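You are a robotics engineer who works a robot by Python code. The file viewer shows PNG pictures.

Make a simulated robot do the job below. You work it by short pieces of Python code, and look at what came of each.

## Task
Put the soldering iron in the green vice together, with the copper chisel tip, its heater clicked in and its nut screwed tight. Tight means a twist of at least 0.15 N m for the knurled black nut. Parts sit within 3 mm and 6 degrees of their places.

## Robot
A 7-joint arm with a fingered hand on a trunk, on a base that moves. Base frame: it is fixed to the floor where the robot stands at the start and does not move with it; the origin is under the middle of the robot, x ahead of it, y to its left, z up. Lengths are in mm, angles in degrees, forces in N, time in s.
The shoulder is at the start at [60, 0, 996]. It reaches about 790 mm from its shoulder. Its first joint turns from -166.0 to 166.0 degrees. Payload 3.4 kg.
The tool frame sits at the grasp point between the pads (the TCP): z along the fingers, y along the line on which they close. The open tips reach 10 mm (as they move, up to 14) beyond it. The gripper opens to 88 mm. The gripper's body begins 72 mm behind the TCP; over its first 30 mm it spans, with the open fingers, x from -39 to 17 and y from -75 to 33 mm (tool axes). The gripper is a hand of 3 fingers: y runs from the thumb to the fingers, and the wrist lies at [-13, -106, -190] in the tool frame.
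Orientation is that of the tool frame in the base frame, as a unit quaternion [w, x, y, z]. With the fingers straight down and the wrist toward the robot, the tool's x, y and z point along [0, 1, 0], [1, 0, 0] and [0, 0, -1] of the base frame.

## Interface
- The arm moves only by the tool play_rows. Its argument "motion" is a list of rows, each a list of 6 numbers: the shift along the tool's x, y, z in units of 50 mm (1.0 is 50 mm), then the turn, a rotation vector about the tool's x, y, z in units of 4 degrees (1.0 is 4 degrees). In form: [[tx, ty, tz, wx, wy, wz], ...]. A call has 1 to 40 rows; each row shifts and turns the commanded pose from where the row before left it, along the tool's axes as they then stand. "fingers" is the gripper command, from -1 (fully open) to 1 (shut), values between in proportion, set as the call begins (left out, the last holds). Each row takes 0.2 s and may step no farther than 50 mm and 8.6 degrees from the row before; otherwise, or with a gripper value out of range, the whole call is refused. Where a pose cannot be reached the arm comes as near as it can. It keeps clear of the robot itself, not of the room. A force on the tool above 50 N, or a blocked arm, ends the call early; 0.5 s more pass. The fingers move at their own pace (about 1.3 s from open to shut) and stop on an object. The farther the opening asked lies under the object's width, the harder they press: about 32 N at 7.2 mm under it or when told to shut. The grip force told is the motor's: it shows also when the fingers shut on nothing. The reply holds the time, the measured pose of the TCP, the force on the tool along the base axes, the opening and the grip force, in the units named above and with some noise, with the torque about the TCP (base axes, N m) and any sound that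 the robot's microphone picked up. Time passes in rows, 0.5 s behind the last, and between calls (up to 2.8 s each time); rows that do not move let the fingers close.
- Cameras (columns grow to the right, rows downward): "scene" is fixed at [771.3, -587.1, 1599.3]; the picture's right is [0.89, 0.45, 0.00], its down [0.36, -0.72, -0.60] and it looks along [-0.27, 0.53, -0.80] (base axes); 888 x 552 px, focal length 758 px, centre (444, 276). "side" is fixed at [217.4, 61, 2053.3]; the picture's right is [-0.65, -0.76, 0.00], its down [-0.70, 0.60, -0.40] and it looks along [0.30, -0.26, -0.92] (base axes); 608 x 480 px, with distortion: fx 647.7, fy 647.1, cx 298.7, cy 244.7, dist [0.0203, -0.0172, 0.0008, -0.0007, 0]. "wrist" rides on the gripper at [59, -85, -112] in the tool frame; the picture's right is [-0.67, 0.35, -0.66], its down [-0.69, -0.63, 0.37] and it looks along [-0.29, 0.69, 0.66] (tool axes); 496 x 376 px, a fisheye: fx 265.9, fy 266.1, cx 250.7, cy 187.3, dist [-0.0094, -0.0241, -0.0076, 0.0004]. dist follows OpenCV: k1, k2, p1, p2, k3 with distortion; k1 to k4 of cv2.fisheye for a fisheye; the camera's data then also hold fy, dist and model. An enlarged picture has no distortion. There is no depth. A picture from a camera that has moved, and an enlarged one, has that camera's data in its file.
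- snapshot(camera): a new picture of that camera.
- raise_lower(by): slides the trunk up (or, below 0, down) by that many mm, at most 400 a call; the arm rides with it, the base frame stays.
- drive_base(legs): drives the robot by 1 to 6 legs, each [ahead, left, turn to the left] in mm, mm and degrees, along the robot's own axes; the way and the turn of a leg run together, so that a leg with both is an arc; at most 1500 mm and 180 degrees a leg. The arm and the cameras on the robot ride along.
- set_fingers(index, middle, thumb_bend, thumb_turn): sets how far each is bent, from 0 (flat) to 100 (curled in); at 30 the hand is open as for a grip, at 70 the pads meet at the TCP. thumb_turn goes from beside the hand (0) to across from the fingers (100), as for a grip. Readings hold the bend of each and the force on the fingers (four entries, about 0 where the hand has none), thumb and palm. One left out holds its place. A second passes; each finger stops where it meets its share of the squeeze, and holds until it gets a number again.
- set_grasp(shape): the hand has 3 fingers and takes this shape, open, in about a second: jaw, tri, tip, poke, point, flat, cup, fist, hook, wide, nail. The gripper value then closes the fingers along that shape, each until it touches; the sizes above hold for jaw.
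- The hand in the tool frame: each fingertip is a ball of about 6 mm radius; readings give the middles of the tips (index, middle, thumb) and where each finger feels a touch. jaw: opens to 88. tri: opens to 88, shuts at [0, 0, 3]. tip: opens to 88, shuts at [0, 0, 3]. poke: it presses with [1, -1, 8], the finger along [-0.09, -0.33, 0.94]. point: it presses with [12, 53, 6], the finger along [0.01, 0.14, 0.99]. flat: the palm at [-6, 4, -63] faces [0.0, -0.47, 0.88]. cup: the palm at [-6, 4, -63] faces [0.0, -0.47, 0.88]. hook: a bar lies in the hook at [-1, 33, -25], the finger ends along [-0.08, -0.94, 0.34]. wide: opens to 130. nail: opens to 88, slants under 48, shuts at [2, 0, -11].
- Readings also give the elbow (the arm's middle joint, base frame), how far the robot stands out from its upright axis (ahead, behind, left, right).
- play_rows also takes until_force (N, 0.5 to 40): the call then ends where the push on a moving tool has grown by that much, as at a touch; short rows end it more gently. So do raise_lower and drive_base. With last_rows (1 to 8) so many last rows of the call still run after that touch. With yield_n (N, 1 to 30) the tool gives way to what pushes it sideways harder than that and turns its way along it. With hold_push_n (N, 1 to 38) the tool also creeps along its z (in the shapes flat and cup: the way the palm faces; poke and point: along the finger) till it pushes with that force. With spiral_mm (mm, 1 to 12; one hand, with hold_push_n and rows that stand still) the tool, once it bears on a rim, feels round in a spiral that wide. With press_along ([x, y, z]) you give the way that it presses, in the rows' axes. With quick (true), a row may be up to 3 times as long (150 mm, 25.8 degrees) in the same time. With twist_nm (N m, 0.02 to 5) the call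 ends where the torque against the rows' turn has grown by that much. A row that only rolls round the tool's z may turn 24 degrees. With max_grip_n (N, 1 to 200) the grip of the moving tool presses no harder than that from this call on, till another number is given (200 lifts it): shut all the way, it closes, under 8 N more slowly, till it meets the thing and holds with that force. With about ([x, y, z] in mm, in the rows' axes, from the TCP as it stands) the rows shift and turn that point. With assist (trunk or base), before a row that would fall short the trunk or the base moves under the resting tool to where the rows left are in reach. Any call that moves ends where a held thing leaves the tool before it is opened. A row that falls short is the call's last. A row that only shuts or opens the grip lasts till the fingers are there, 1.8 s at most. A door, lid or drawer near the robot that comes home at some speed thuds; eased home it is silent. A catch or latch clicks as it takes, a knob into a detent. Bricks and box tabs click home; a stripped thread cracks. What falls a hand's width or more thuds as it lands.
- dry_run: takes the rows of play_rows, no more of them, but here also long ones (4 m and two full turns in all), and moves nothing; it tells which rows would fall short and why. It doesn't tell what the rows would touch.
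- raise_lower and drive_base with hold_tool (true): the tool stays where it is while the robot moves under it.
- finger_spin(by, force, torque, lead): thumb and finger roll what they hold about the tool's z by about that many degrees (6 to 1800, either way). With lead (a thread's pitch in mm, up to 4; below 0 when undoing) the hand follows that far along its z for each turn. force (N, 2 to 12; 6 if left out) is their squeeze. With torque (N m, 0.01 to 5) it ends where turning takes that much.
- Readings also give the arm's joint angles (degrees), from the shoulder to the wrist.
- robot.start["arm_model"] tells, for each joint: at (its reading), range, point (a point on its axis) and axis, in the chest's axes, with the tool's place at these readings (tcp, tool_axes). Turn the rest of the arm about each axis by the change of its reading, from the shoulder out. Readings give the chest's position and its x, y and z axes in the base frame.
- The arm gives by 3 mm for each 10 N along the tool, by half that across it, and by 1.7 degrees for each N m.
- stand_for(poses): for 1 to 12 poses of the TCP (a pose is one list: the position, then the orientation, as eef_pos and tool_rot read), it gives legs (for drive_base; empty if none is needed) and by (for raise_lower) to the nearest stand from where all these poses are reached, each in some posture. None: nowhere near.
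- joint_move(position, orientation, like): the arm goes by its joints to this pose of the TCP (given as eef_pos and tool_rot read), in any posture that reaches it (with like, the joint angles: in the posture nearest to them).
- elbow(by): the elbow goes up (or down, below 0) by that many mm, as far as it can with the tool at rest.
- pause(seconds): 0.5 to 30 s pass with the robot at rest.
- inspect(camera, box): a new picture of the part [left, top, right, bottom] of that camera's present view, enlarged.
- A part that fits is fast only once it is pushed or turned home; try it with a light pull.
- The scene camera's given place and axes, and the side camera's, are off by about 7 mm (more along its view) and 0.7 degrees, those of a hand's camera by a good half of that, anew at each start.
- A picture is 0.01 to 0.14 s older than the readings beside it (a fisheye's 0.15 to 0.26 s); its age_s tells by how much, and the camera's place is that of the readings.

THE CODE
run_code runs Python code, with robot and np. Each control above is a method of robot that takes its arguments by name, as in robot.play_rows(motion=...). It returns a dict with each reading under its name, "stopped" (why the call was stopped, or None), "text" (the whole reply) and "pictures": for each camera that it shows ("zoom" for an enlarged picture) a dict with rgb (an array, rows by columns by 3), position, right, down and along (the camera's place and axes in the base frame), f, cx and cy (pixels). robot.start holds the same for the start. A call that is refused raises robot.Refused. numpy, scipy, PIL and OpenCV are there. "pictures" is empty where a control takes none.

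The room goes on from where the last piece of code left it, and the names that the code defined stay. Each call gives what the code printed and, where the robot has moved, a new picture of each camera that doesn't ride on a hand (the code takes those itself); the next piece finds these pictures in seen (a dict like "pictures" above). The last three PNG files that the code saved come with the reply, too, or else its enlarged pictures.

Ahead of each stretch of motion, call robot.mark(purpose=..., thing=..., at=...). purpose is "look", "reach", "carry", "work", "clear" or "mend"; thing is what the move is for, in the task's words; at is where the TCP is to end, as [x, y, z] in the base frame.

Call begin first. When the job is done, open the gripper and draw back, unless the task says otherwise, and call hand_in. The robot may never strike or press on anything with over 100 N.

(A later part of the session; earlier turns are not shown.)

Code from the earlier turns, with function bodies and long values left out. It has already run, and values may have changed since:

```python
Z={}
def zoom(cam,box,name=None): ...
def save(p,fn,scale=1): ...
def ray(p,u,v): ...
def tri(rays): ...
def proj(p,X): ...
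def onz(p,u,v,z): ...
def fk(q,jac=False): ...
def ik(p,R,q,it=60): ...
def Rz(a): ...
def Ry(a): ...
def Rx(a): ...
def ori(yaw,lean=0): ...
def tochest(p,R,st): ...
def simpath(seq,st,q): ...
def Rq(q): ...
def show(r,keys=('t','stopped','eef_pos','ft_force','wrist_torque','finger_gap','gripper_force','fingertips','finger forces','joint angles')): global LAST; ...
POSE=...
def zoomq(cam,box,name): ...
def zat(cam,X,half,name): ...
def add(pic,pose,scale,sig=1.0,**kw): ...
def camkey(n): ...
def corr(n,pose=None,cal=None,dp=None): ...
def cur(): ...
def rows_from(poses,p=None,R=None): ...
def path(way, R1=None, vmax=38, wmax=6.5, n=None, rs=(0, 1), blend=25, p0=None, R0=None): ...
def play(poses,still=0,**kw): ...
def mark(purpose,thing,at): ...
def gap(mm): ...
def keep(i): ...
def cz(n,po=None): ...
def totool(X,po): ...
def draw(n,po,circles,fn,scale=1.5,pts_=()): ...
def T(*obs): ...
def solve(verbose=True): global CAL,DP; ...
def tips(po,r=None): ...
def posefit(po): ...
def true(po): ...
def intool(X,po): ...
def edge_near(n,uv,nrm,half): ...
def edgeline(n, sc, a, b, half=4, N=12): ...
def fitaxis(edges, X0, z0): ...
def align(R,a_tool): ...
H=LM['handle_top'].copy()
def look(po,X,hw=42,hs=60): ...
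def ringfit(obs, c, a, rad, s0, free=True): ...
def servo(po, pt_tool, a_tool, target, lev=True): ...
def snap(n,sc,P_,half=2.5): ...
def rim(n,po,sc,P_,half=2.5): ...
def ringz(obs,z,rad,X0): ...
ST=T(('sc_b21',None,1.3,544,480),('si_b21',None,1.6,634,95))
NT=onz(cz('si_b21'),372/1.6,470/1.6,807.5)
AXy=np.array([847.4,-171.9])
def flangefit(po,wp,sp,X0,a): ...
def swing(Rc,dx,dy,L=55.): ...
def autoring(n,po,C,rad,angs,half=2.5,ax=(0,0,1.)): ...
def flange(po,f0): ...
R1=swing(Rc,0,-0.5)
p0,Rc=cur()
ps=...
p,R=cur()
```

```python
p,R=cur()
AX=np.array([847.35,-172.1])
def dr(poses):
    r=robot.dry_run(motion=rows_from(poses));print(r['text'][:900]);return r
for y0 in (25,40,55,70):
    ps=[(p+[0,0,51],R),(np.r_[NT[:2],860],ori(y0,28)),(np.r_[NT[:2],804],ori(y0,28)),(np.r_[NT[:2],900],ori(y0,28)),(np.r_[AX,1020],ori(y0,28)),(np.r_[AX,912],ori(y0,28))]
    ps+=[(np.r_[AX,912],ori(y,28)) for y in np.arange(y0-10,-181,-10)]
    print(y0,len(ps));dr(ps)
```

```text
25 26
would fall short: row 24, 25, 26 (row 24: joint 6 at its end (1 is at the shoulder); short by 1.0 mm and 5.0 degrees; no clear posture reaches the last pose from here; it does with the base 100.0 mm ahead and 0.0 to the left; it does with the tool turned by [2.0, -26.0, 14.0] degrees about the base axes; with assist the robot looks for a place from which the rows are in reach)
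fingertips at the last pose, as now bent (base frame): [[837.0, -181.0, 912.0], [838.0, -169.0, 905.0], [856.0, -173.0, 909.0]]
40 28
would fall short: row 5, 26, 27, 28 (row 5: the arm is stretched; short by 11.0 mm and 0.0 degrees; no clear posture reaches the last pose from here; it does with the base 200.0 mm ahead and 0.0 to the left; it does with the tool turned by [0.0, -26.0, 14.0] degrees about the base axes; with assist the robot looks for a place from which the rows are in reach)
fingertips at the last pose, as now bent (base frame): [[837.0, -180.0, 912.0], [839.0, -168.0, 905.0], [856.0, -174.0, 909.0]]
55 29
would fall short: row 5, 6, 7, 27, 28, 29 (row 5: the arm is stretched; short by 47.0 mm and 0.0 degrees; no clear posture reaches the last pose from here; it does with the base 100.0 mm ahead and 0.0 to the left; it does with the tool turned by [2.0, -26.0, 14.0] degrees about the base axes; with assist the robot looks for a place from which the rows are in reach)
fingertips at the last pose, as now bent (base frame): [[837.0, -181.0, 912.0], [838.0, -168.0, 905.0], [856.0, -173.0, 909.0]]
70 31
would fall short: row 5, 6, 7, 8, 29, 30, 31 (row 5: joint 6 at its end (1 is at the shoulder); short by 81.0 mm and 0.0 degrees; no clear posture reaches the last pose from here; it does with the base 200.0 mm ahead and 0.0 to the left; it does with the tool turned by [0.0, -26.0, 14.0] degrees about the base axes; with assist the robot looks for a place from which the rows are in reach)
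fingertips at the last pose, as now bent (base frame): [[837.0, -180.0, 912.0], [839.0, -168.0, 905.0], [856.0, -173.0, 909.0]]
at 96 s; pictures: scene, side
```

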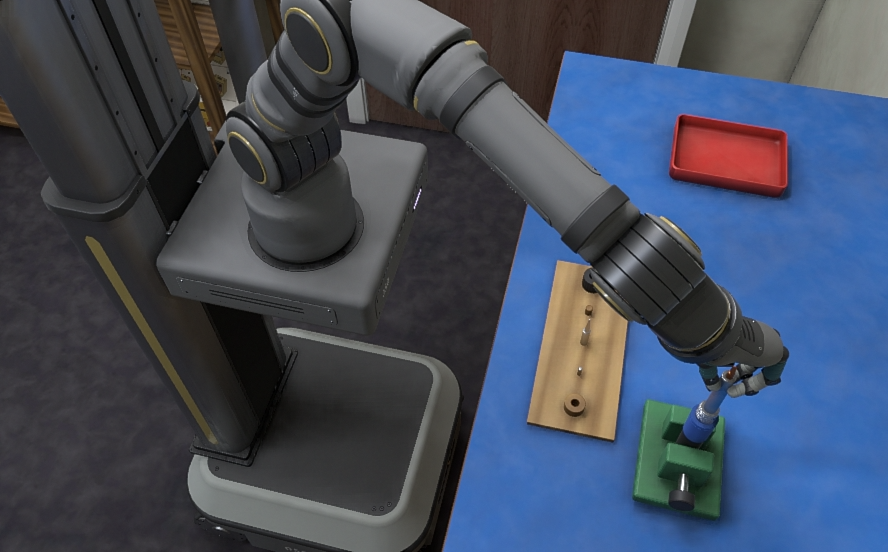

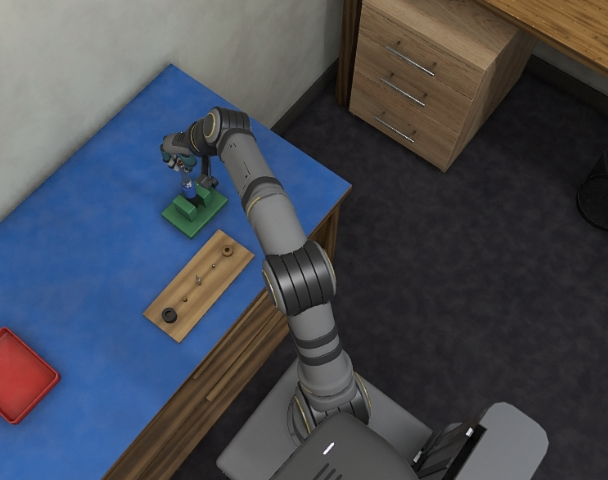

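```python
p,R=cur()
up=np.r_[847.6,-172.8,1020]
mark('clear','sleeve',up)
poses=[(p,R),(p,R)]+path([up],R,vmax=22)
r=play(poses,fingers=gap(46),max_grip_n=12)
if r['stopped'] is None:
    RN=ori(25,28)
    pre=np.r_[NT[:2],838]
    mark('reach','nut',np.r_[NT[:2],803])
    poses=path([[800,-115,1022],np.r_[NT[:2],905],pre],RN,vmax=38,blend=60,rs=(0.05,0.85))
    r=play(poses,still=2)
    keep('50')
    zat('wrist',np.r_[NT[:2],800],60,'w50');save(Z['w50'],'a.png',2)
    zat('scene',np.r_[AX,945],70,'sc_50');save(Z['sc_50'],'b.png',1.3)
    zat('side',np.r_[NT[:2],805],50,'si_50');save(Z['si_50'],'c.png',1.6)
```

```text
{'t': 99.3, 'stopped': None, 'eef_pos': [846.6, -172.9, 1019.7], 'ft_force': [-0.4, -0.1, 0.1], 'wrist_torque': [0.03, 0.02, -0.04], 'finger_gap': 44.5, 'gripper_force': 0.0, 'fingertips': [[6.8, 29.1, 3.4], [-6.9, 28.9, 2.7], [0.2, -29.4, 2.5]], 'finger forces': [0.0, 0.1, 0.0, 0.1, 0.0, 0.0], 'joint angles': [28.8, 23.9, -1.2, 74.8, 31.1, 54.7, -54.6]}
  rot vs down (deg): [24.76 -1.55 -0.51]
  | joints allow a turn about the tool's z of: [120.0, -40.0]
{'t': 102.5, 'stopped': None, 'eef_pos': [681.3, 11.4, 837.7], 'ft_force': [-0.4, 0.3, -0.3], 'wrist_torque': [0.01, -0.03, -0.01], 'finger_gap': 44.5, 'gripper_force': 0.1, 'fingertips': [[6.8, 29.1, 3.4], [-6.9, 28.9, 2.7], [0.2, -29.4, 2.5]], 'finger forces': [0.0, 0.1, 0.0, 0.1, 0.0, 0.0], 'joint angles': [25.6, 16.0, 8.4, 130.0, 77.6, 37.7, -87.3]}
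  rot vs down (deg): [25.02 -0.23 27.86]
  | mean force: [0.46, 0.11, -0.19]
  | joints allow a turn about the tool's z of: [20.0, -190.0]
at 103 s; pictures: scene, side, a.png, b.png, c.png
```

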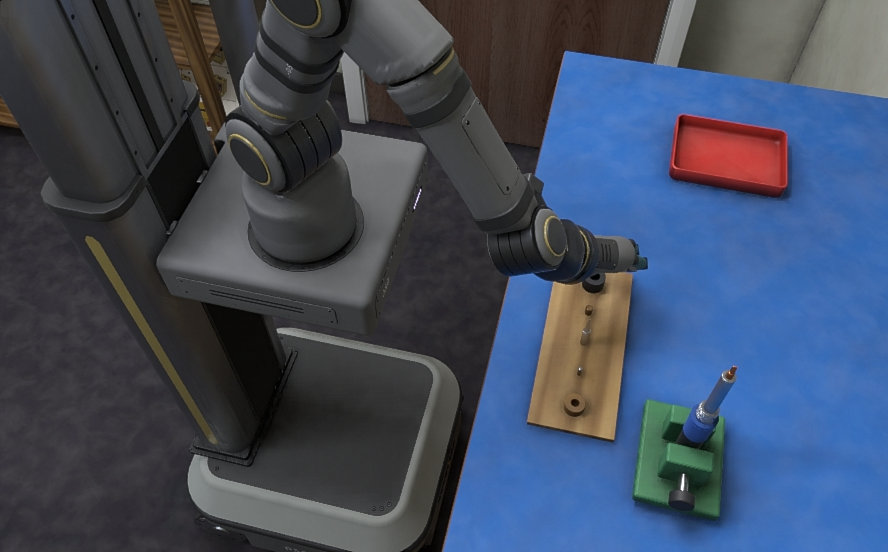

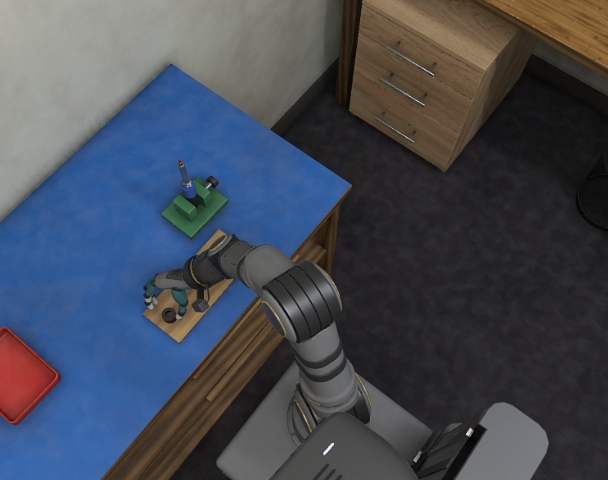

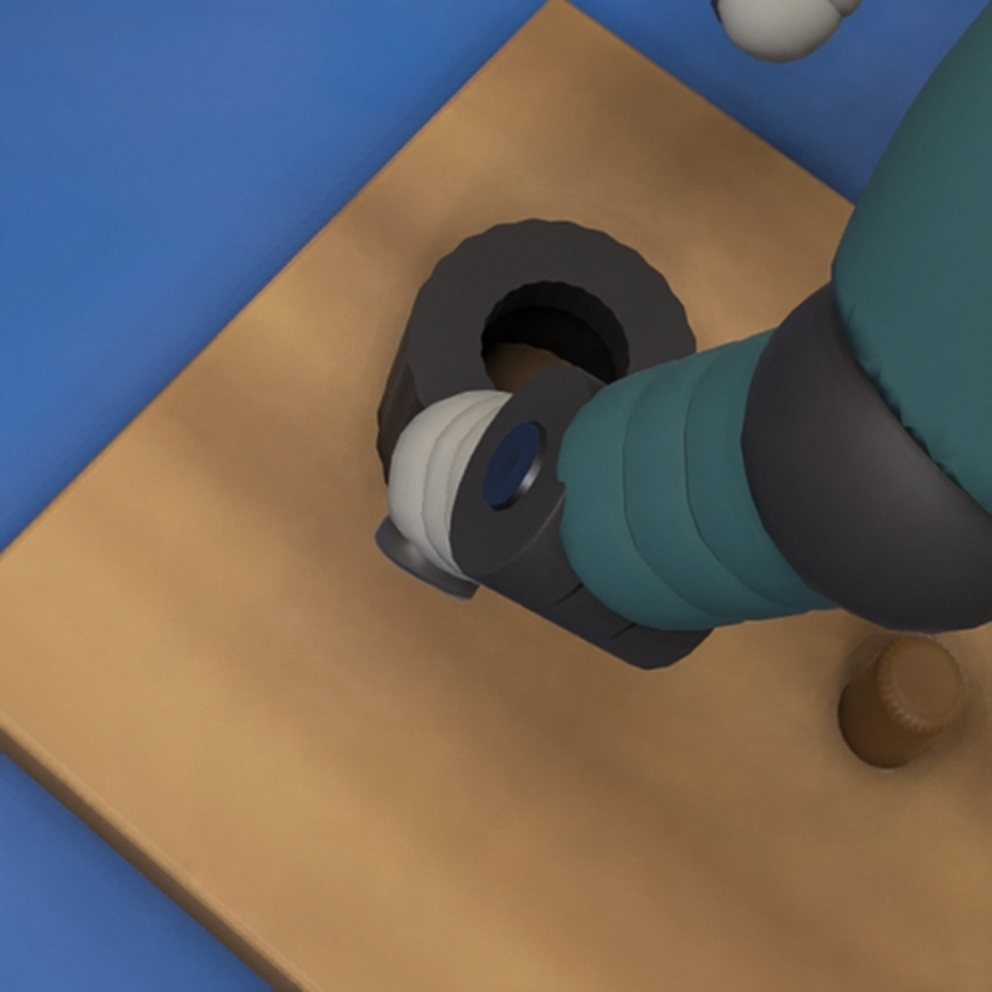

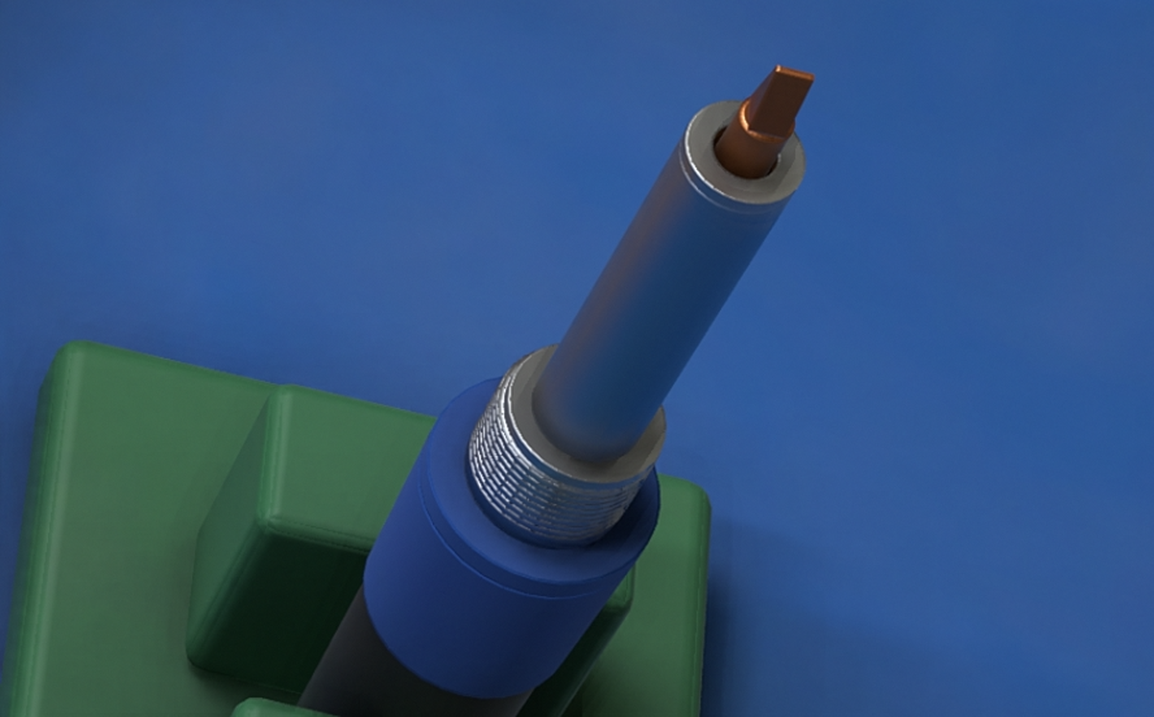

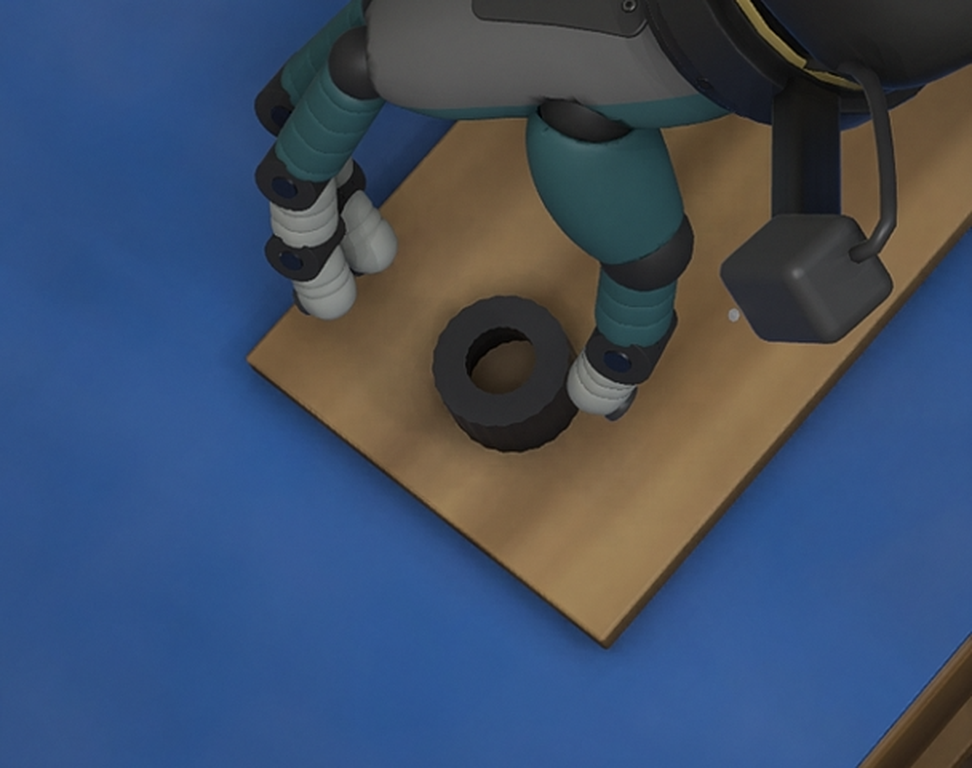

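```python
draw('w50','50',[(NT,14),(NT,7.1),(NT-[0,0,20],14)],'a.png',2)
draw('si_50',None,[(NT,14),(NT,7.1),(NT-[0,0,20],14)],'c.png',1.6)
draw('sc_50',None,[(np.r_[AX,977.5],6.5),(np.r_[AX,913.8],9),(np.r_[AX,897],13.5),(np.r_[AX,897],9.5)],'b.png',1.3)
```

```text
at 103 s; pictures: a.png, c.png, b.png
```

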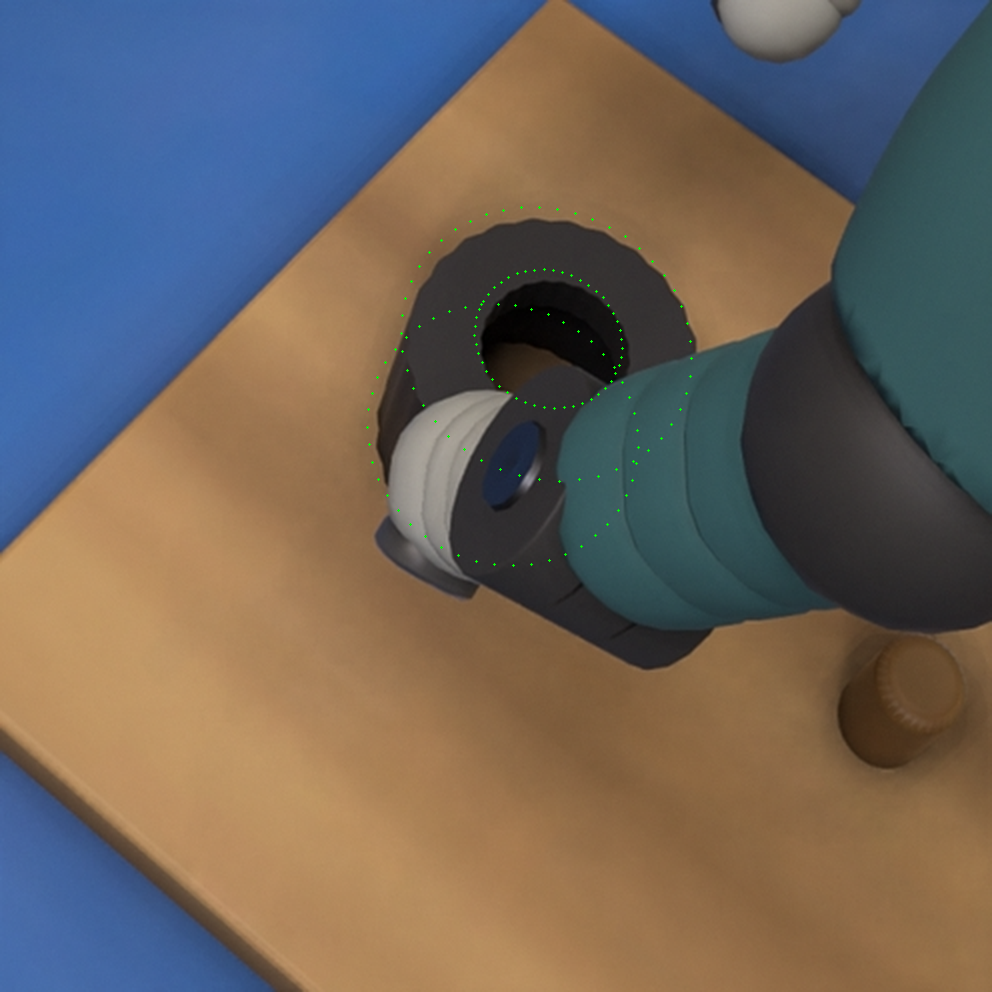

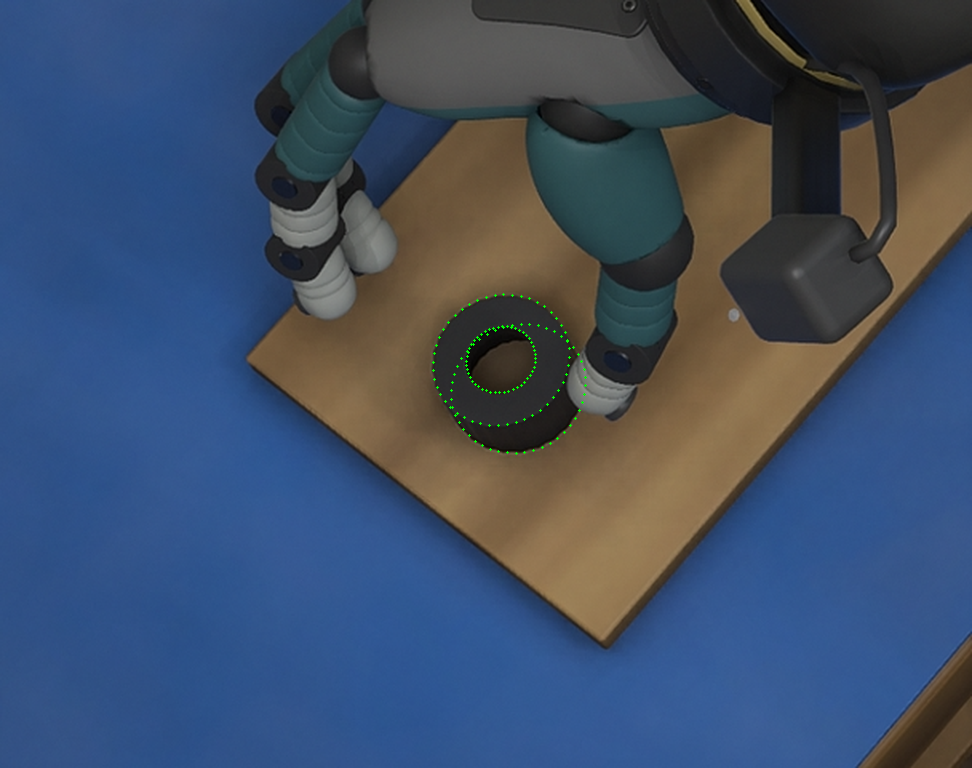

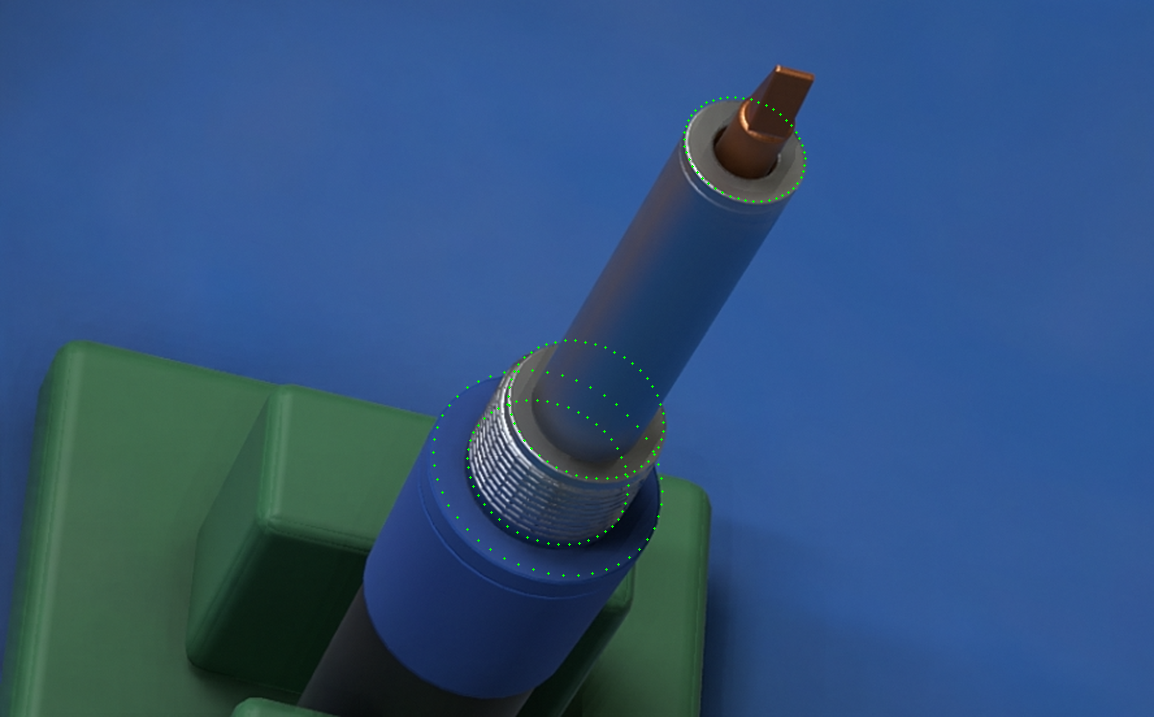

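```python
ob=rim('w50','50',2,[(483,340),(490,315),(505,295),(530,283),(560,282),(590,293),(612,315),(626,340),(629,365),(486,370)],2.5)
C=ringz(ob,807.5,7.1,NT);C2=ringz(ob,807.5,None,NT)
ob2=rim('w50','50',2,[(415,305),(440,260),(480,230),(540,219),(600,230),(650,262),(685,310)],2.5)
C3=ringz(ob2,807.5,14,NT)
print(NT,POSE['50'][0])
```

```text
ringz [680.43   9.94] 0.17
ringz [680.38   9.87   7.18] 0.07
ringz [680.34   9.86] 0.14
[680.73513378  11.27109265 807.5       ] [681.3  11.4 837.7]
at 103 s; pictures: none, as the robot has not moved
```

```python
RN=ori(25,28)
g=RN@np.array([0,0,3.])
tgt=np.array([680.4-g[0],9.9-g[1],802.7])
mark('reach','nut',tgt)
r=play(path([tgt],RN,n=6),until_force=3)
if r['stopped'] is None:
    r=robot.play_rows(motion=[[0]*6]*4,fingers=1,max_grip_n=10);show(r)
    keep('51')
    zat('wrist',np.r_[NT[:2],803],50,'w51');save(Z['w51'],'a.png',2)
    zat('side',np.r_[NT[:2],805],40,'si_51');save(Z['si_51'],'c.png',1.6)
    print(r['text'])
```

```text
{'t': 104.6, 'stopped': None, 'eef_pos': [680.1, 9.2, 801.6], 'ft_force': [0.0, 0.0, -0.1], 'wrist_torque': [-0.02, -0.03, 0.01], 'finger_gap': 44.5, 'gripper_force': 0.0, 'fingertips': [[6.8, 29.1, 3.4], [-6.9, 28.9, 2.7], [0.2, -29.4, 2.5]], 'finger forces': [0.0, 0.0, 0.0, 0.0, 0.0, 0.1], 'joint angles': [26.7, 23.0, 8.9, 129.4, 83.9, 36.4, -96.8]}
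  rot vs down (deg): [24.95  0.14 28.18]
  | joints allow a turn about the tool's z of: [30.0, -190.0]
{'t': 106.8, 'stopped': None, 'eef_pos': [680.0, 9.3, 801.7], 'ft_force': [-0.4, 0.1, 0.2], 'wrist_torque': [-0.01, -0.02, -0.02], 'finger_gap': 20.8, 'gripper_force': 10.2, 'fingertips': [[6.5, 14.6, 3.7], [-6.6, 15.8, 3.7], [0.2, -18.2, 2.3]], 'finger forces': [5.4, 4.5, 0.0, 0.1, 8.9, 0.1], 'joint angles': [26.6, 23.0, 8.9, 129.5, 83.9, 36.3, -96.9]}
  rot vs down (deg): [25.09  0.04 28.08]
  | mean force: [0.17, -0.03, 0.25]
  | joints allow a turn about the tool's z of: [30.0, -190.0]
t: 106.8
eef_pos: [680.0, 9.3, 801.7]
tool_rot: [-0.205, 0.521, 0.819, 0.13]
ft_force: [-0.4, 0.1, 0.2]
mean force: [0.17, -0.03, 0.25]
wrist_torque: [-0.01, -0.02, -0.02]
finger_gap: 20.8
gripper_force: 10.2
shape: tri
bend: [61.0, 61.0, 60.0, 100.0]
finger forces: [5.4, 4.5, 0.0, 0.1, 8.9, 0.1]
fingertips: [[6.5, 14.6, 3.7], [-6.6, 15.8, 3.7], [0.2, -18.2, 2.3]]
touch: [[5.1, 12.2, 2.8], [-5.4, 12.4, 4.1], [-0.8, -13.9, 3.0]]
joint angles: [26.6, 23.0, 8.9, 129.5, 83.9, 36.3, -96.9]
elbow: [450.0, -127.2, 1222.4]
joints allow a turn about the tool's z of: [30.0, -190.0]
trunk travel left (down, up): [-469.0, 121.0]
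robot x, y, heading: [260.5, -106.7, 12.4]
stands out: [486.0, 272.0, 281.0, 266.0]
chest position: [262.8, -108.7, 995.0]
chest axes: [[0.9766, 0.2149, 0.0003], [-0.2149, 0.9766, -0.0004], [-0.0004, 0.0003, 1.0]]
at 107 s; pictures: scene, side, a.png, c.png
```

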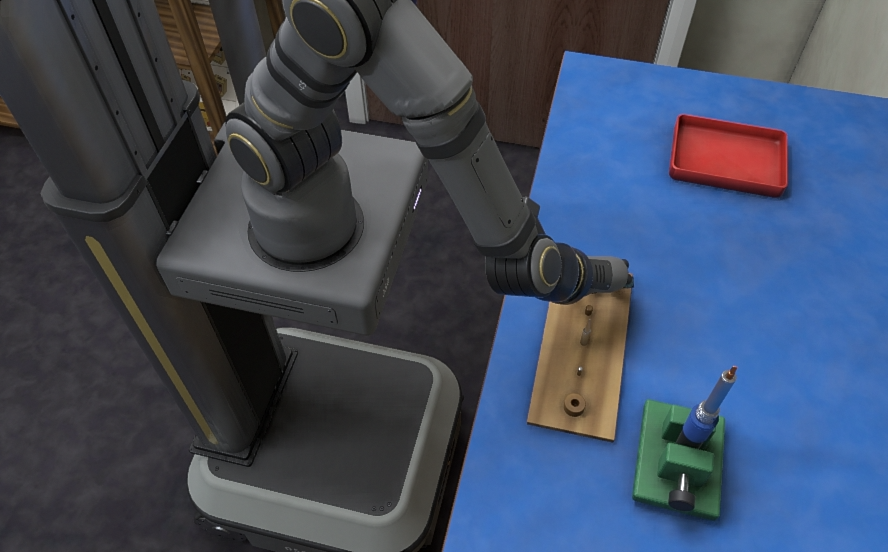

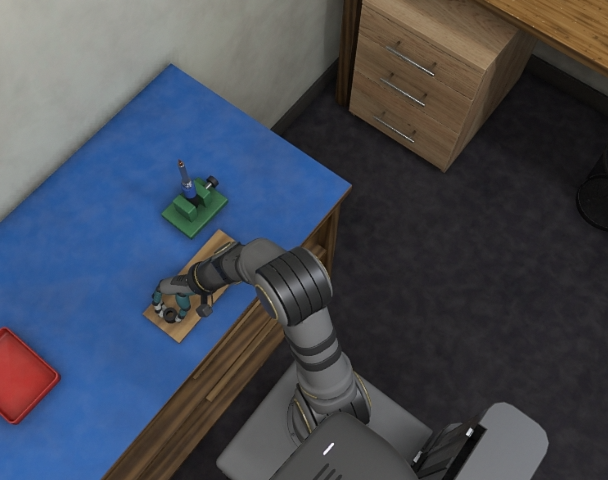

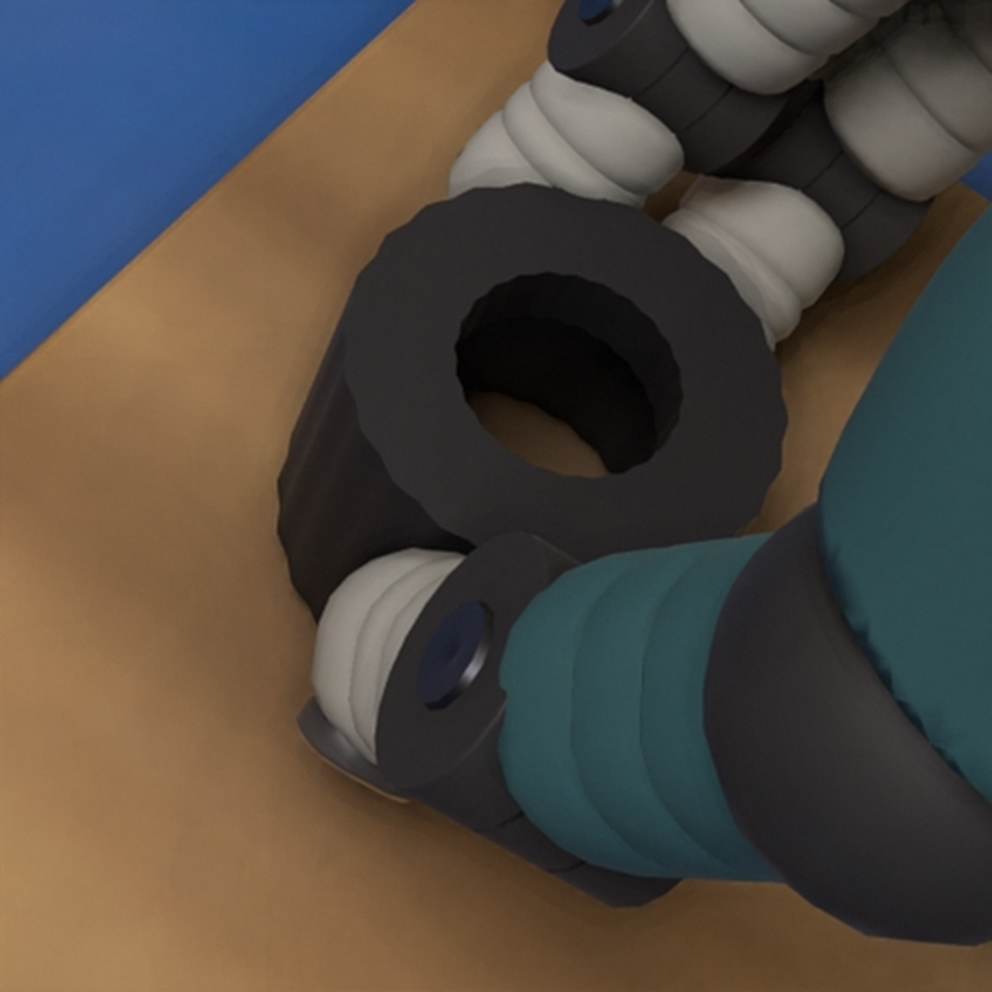

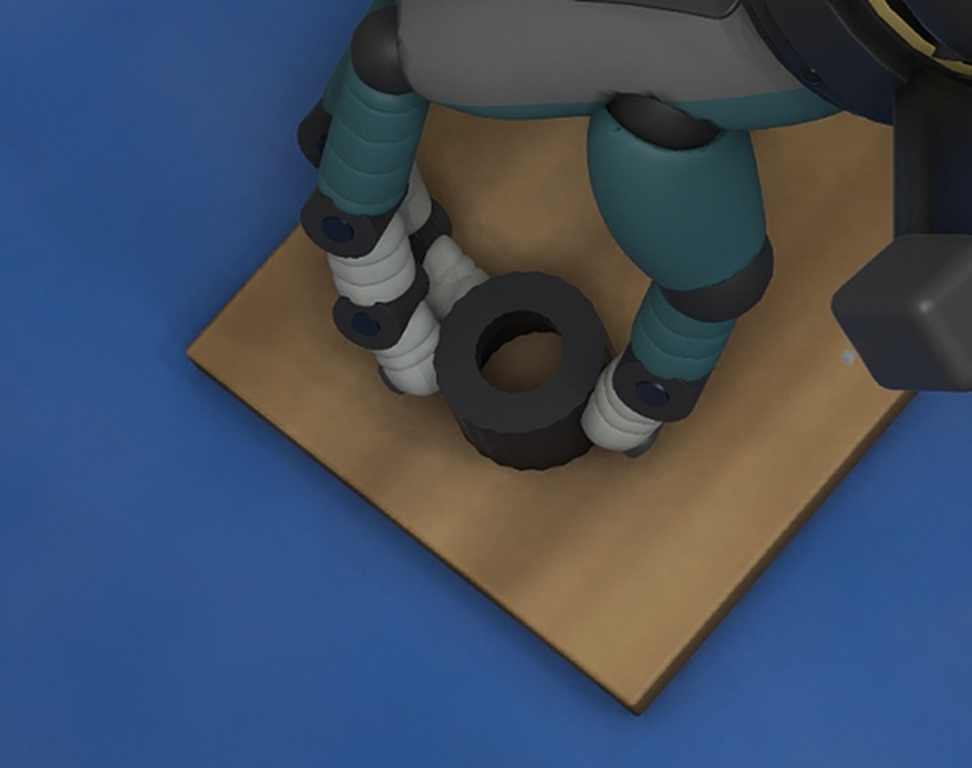

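```python
ob=rim('w51','51',2,[(457,355),(468,315),(495,287),(540,273),(590,283),(635,310),(668,350),(682,395),(672,435),(640,465),(590,477),(540,468),(495,440),(468,400)],2.5)
C51=ringz(ob,807.5,None,NT)
p,R=cur()
NH=R.T@(C51-p);NA=R.T@np.array([0,0,1.]);print('hole in tool',NH,NA)
RN=R
top=np.r_[AX-[0.5,0.3],0]-np.r_[(RN@NH)[:2],0]+[0,0,1017]
mark('carry','nut',np.r_[top[:2],922])
poses=path([p+[0,0,70],[795,-115,1020],top],RN,vmax=34,blend=45)
r=robot.dry_run(motion=rows_from(poses));print(r['text'][:300])
if 'fall short' not in r['text'].split('\n')[0] or 'no row' in r['text']:
    r=play(poses,still=2)
    keep('52');look('52',np.r_[AX,995],hw=55)
```

```text
ringz [680.96   9.15   7.26] 0.15
hole in tool [ 2.2490815   0.80068213 -5.37452396] [ 4.70719499e-01 -6.69245760e-04 -8.82282667e-01]
every row is in reach
fingertips at the last pose, as now bent (base frame): [[857.0, -160.0, 1017.0], [863.0, -171.0, 1011.0], [830.0, -181.0, 1016.0]]
{'t': 110.7, 'stopped': None, 'eef_pos': [846.9, -174.7, 1017.5], 'ft_force': [-0.1, -0.1, -0.5], 'wrist_torque': [-0.02, -0.03, -0.01], 'finger_gap': 20.4, 'gripper_force': 9.9, 'fingertips': [[6.5, 14.6, 3.7], [-6.6, 15.8, 3.7], [0.2, -18.2, 2.3]], 'finger forces': [5.3, 4.4, 0.0, 0.0, 8.8, 0.0], 'joint angles': [35.4, 44.3, -2.8, 48.3, 47.1, 82.8, -44.6]}
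  rot vs down (deg): [25.13  0.09 28.21]
  | mean force: [0.28, -0.21, 0.01]
  | joints allow a turn about the tool's z of: [90.0, -20.0]
at 111 s; pictures: scene, side, a.png, b.png, c.png
```

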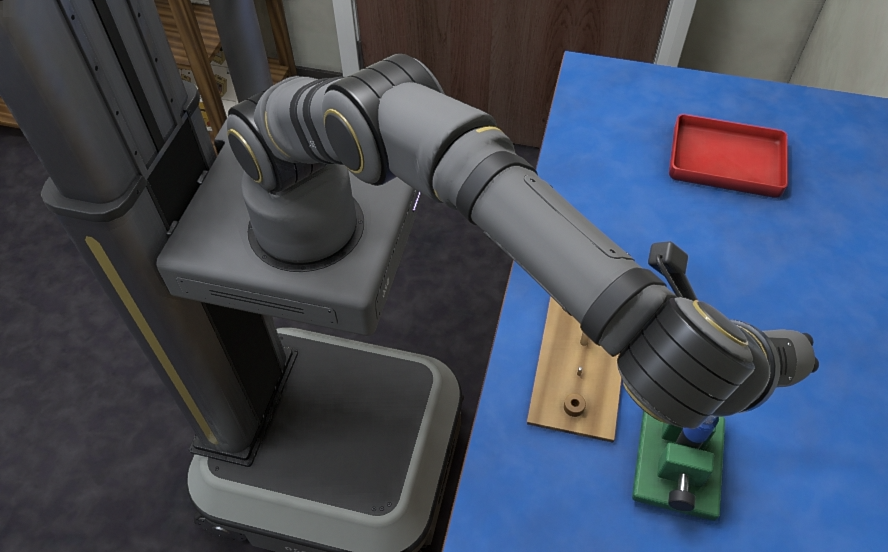

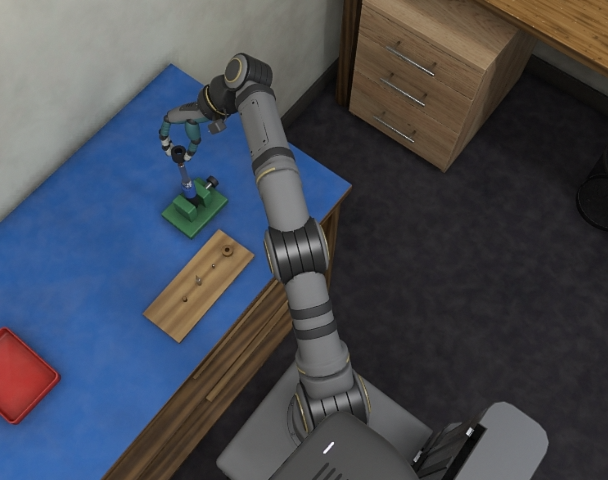

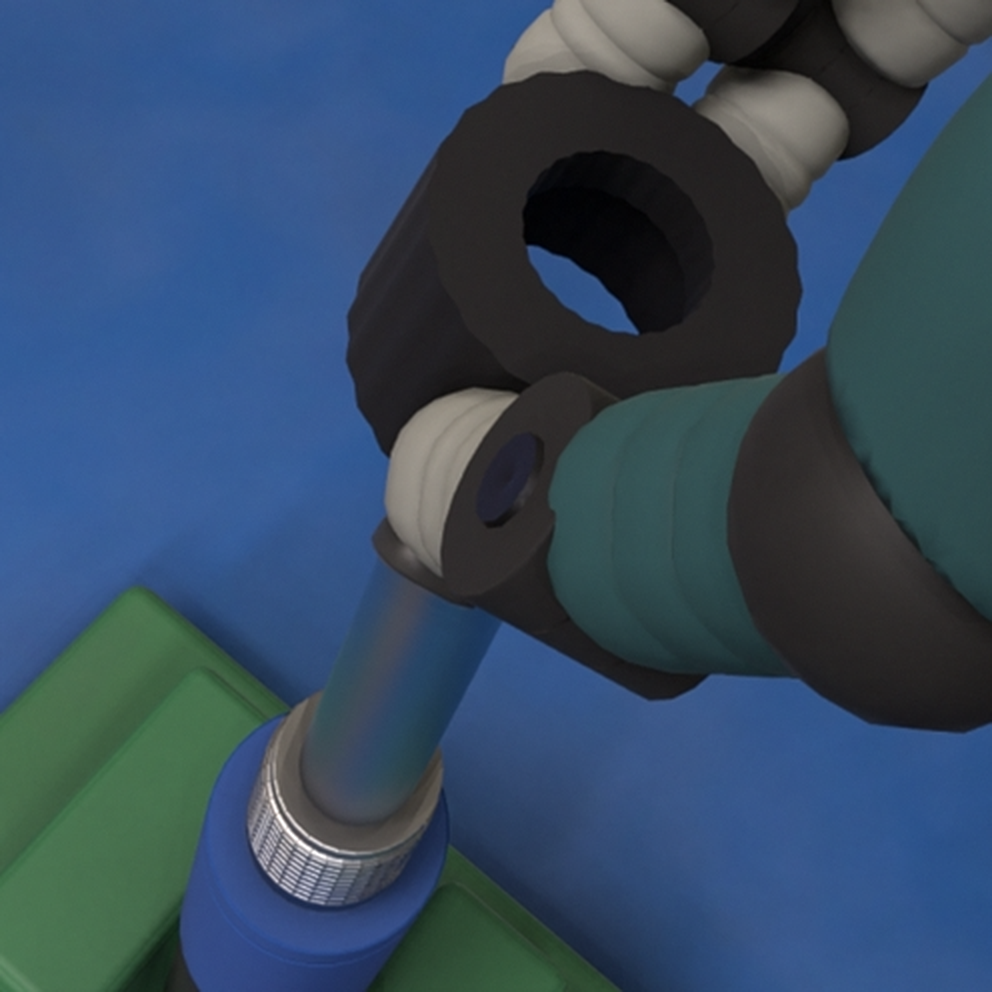

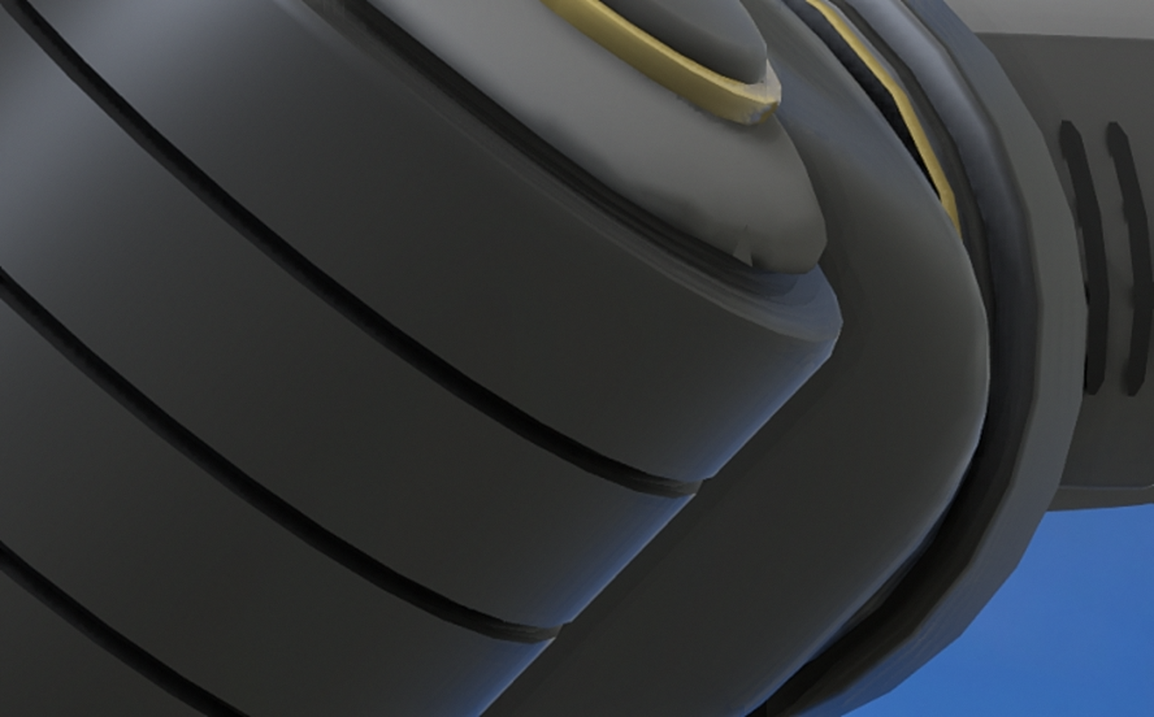

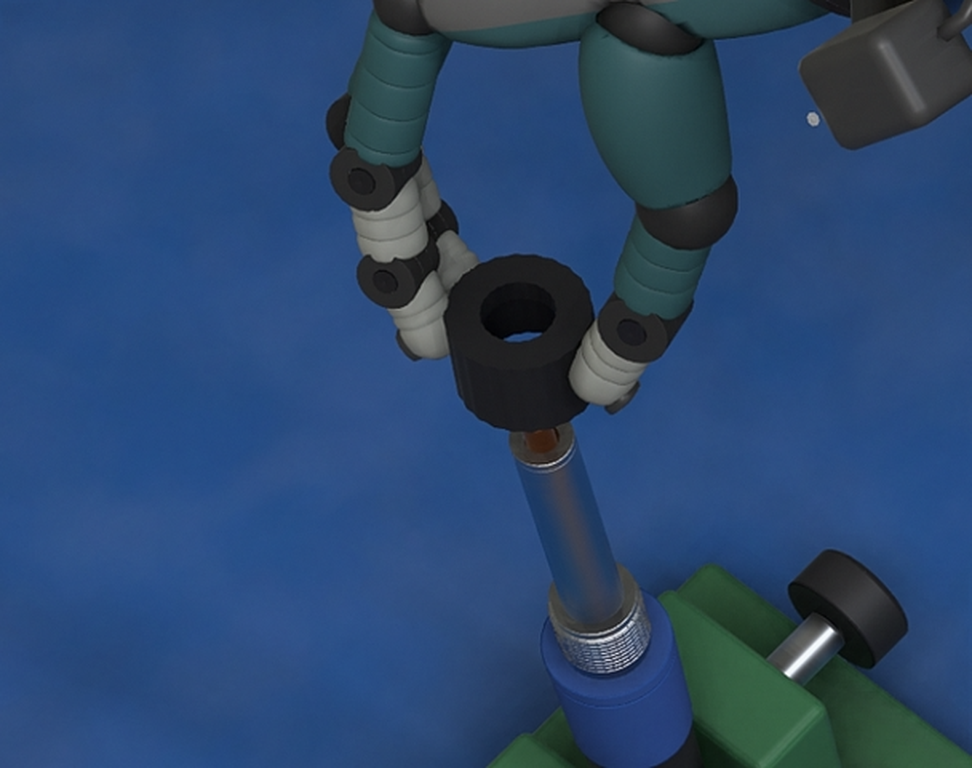

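```python
p,R=POSE['52'];c=p+R@NH;a=R@NA;print(c,a)
cs=[(c,7.2,a),(c,14,a),(c-20*a,14,a),(np.r_[AX,913.8],9),(np.r_[AX,913.8],6.5),(np.r_[AX,897],9.5),(np.r_[AX,977.5],6.5)]
draw('w52','52',cs,'a.png',2)
zat('side',c-[0,0,15],22,'si_52b')
draw('si_52b',None,cs,'c.png',1.8)
```

```text
[ 847.87048188 -174.86210135 1023.29800443] [ 0.00178874 -0.00171125  0.99999694]
at 111 s; pictures: a.png, c.png
```

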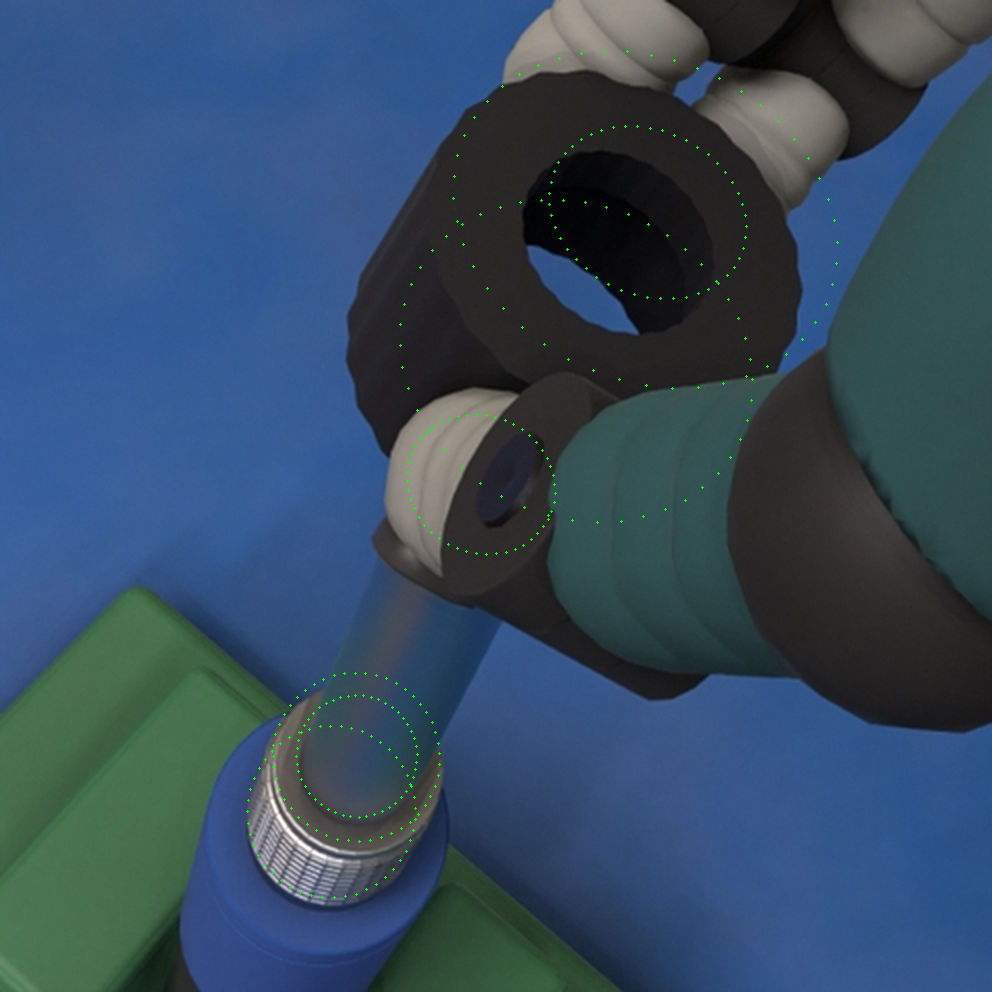

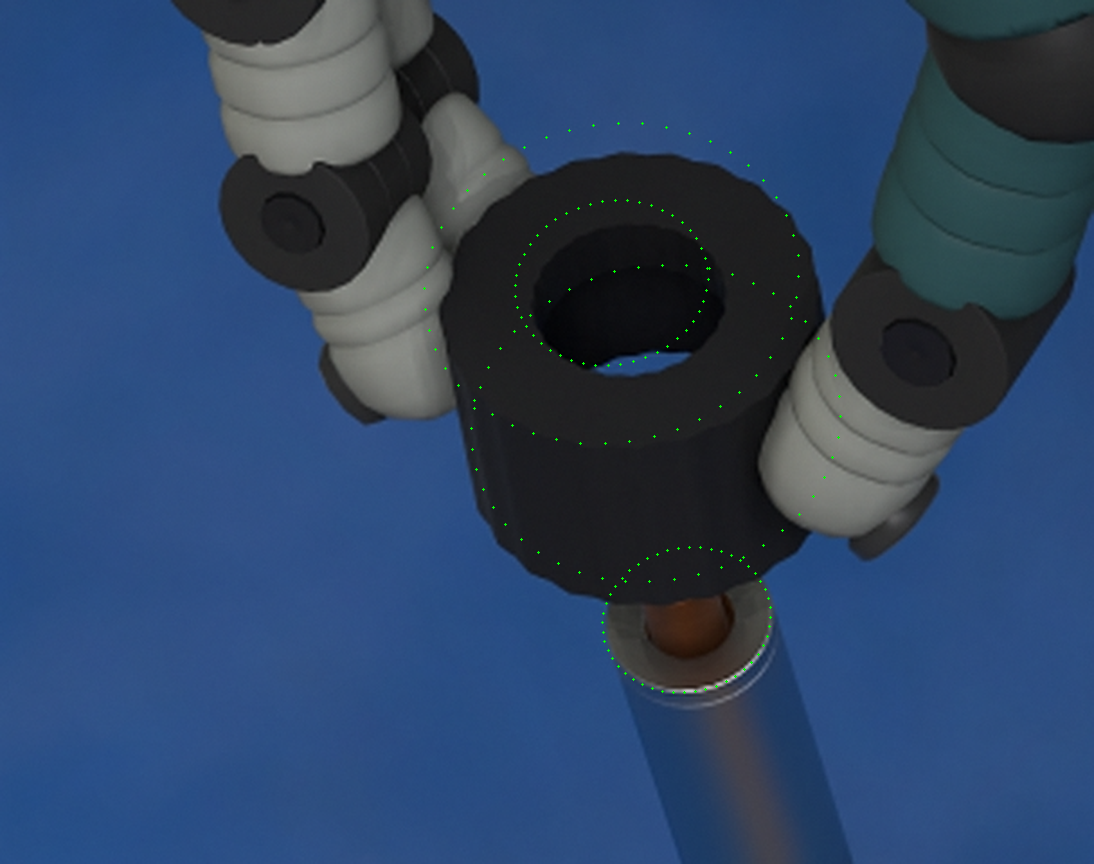

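```python
r=robot.snapshot(camera='wrist');print(r['text'][:400])
for n,po in (('w50','50'),('w51','51'),('w52','52')):
    p,R=POSE[po];c=Z[n];print(n,np.round(R.T@(np.array(c['position'])-p),2),c.get('age_s'))
def tooldir(n,po,u,v,s):
    o,d=ray(cz(n,po),u/s,v/s);p,R=true(po);o=R.T@(o-p);d=R.T@d;return np.round(o+d*(0-o[2])/d[2],2)
print('thumb disc',tooldir('w51','51',456,653,2),tooldir('w52','52',510,479,2))
print('nail',tooldir('w51','51',299,722,2),tooldir('w52','52',374,541,2))
print('hole',tooldir('w51','51',569,375,2),tooldir('w52','52',618,243,2))
```

```text
taken
w50 [  58.93  -84.7  -112.1 ] 0.202
w51 [  59.07  -83.84 -113.5 ] 0.182
w52 [  59.81  -85.69 -110.98] 0.198
thumb disc [ -1.83 -16.18  -0.  ] [  0.18 -19.75   0.  ]
nail [  5.19 -26.13   0.  ] [  6.93 -29.54   0.  ]
hole [-0.61  5.06  0.  ] [0.47 1.17 0.  ]
at 111 s; pictures: none, as the robot has not moved
```

```python
CAMT=np.array([59,-85,-112.])
def repose(po):
    p,R=POSE[po];POSE[po]=(np.array(Z['w'+po]['position'])-R@CAMT,R);print(po,'pose from picture',np.round(POSE[po][0],1),'reading',p)
for po in('51','52'):repose(po)
print('thumb disc',tooldir('w51','51',456,653,2),tooldir('w52','52',510,479,2))
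print('nail',tooldir('w51','51',299,722,2),tooldir('w52','52',374,541,2))
print('hole',tooldir('w51','51',569,375,2),tooldir('w52','52',618,243,2))
p,R=POSE['51'];NH=R.T@(C51-p);print(NH)
p,R=POSE['52'];c=p+R@NH;a=R@NA;print(c,a)
cs=[(c,7.2,a),(c,14,a),(c-20*a,14,a),(np.r_[AX,913.8],9),(np.r_[AX,913.8],6.5),(np.r_[AX,897],9.5),(np.r_[AX,977.5],6.5)]
draw('w52','52',cs,'a.png',2)
draw('si_52b',None,cs,'c.png',1.8)
```

```text
51 pose from picture [681.3   9.2 803.1] reading [680.    9.3 801.7]
52 pose from picture [ 845.8 -173.9 1017. ] reading [ 846.9 -174.7 1017.5]
thumb disc [ -1.09 -18.31   0.  ] [ -1.17 -18.4    0.  ]
nail [  5.84 -28.13   0.  ] [  5.63 -28.28   0.  ]
hole [ 0.11  2.65 -0.  ] [-0.88  2.71  0.  ]
[ 2.1823628  -0.35655776 -3.87344767]
[ 845.41001547 -173.9785567  1021.42667343] [ 0.00178874 -0.00171125  0.99999694]
at 111 s; pictures: a.png, c.png
```

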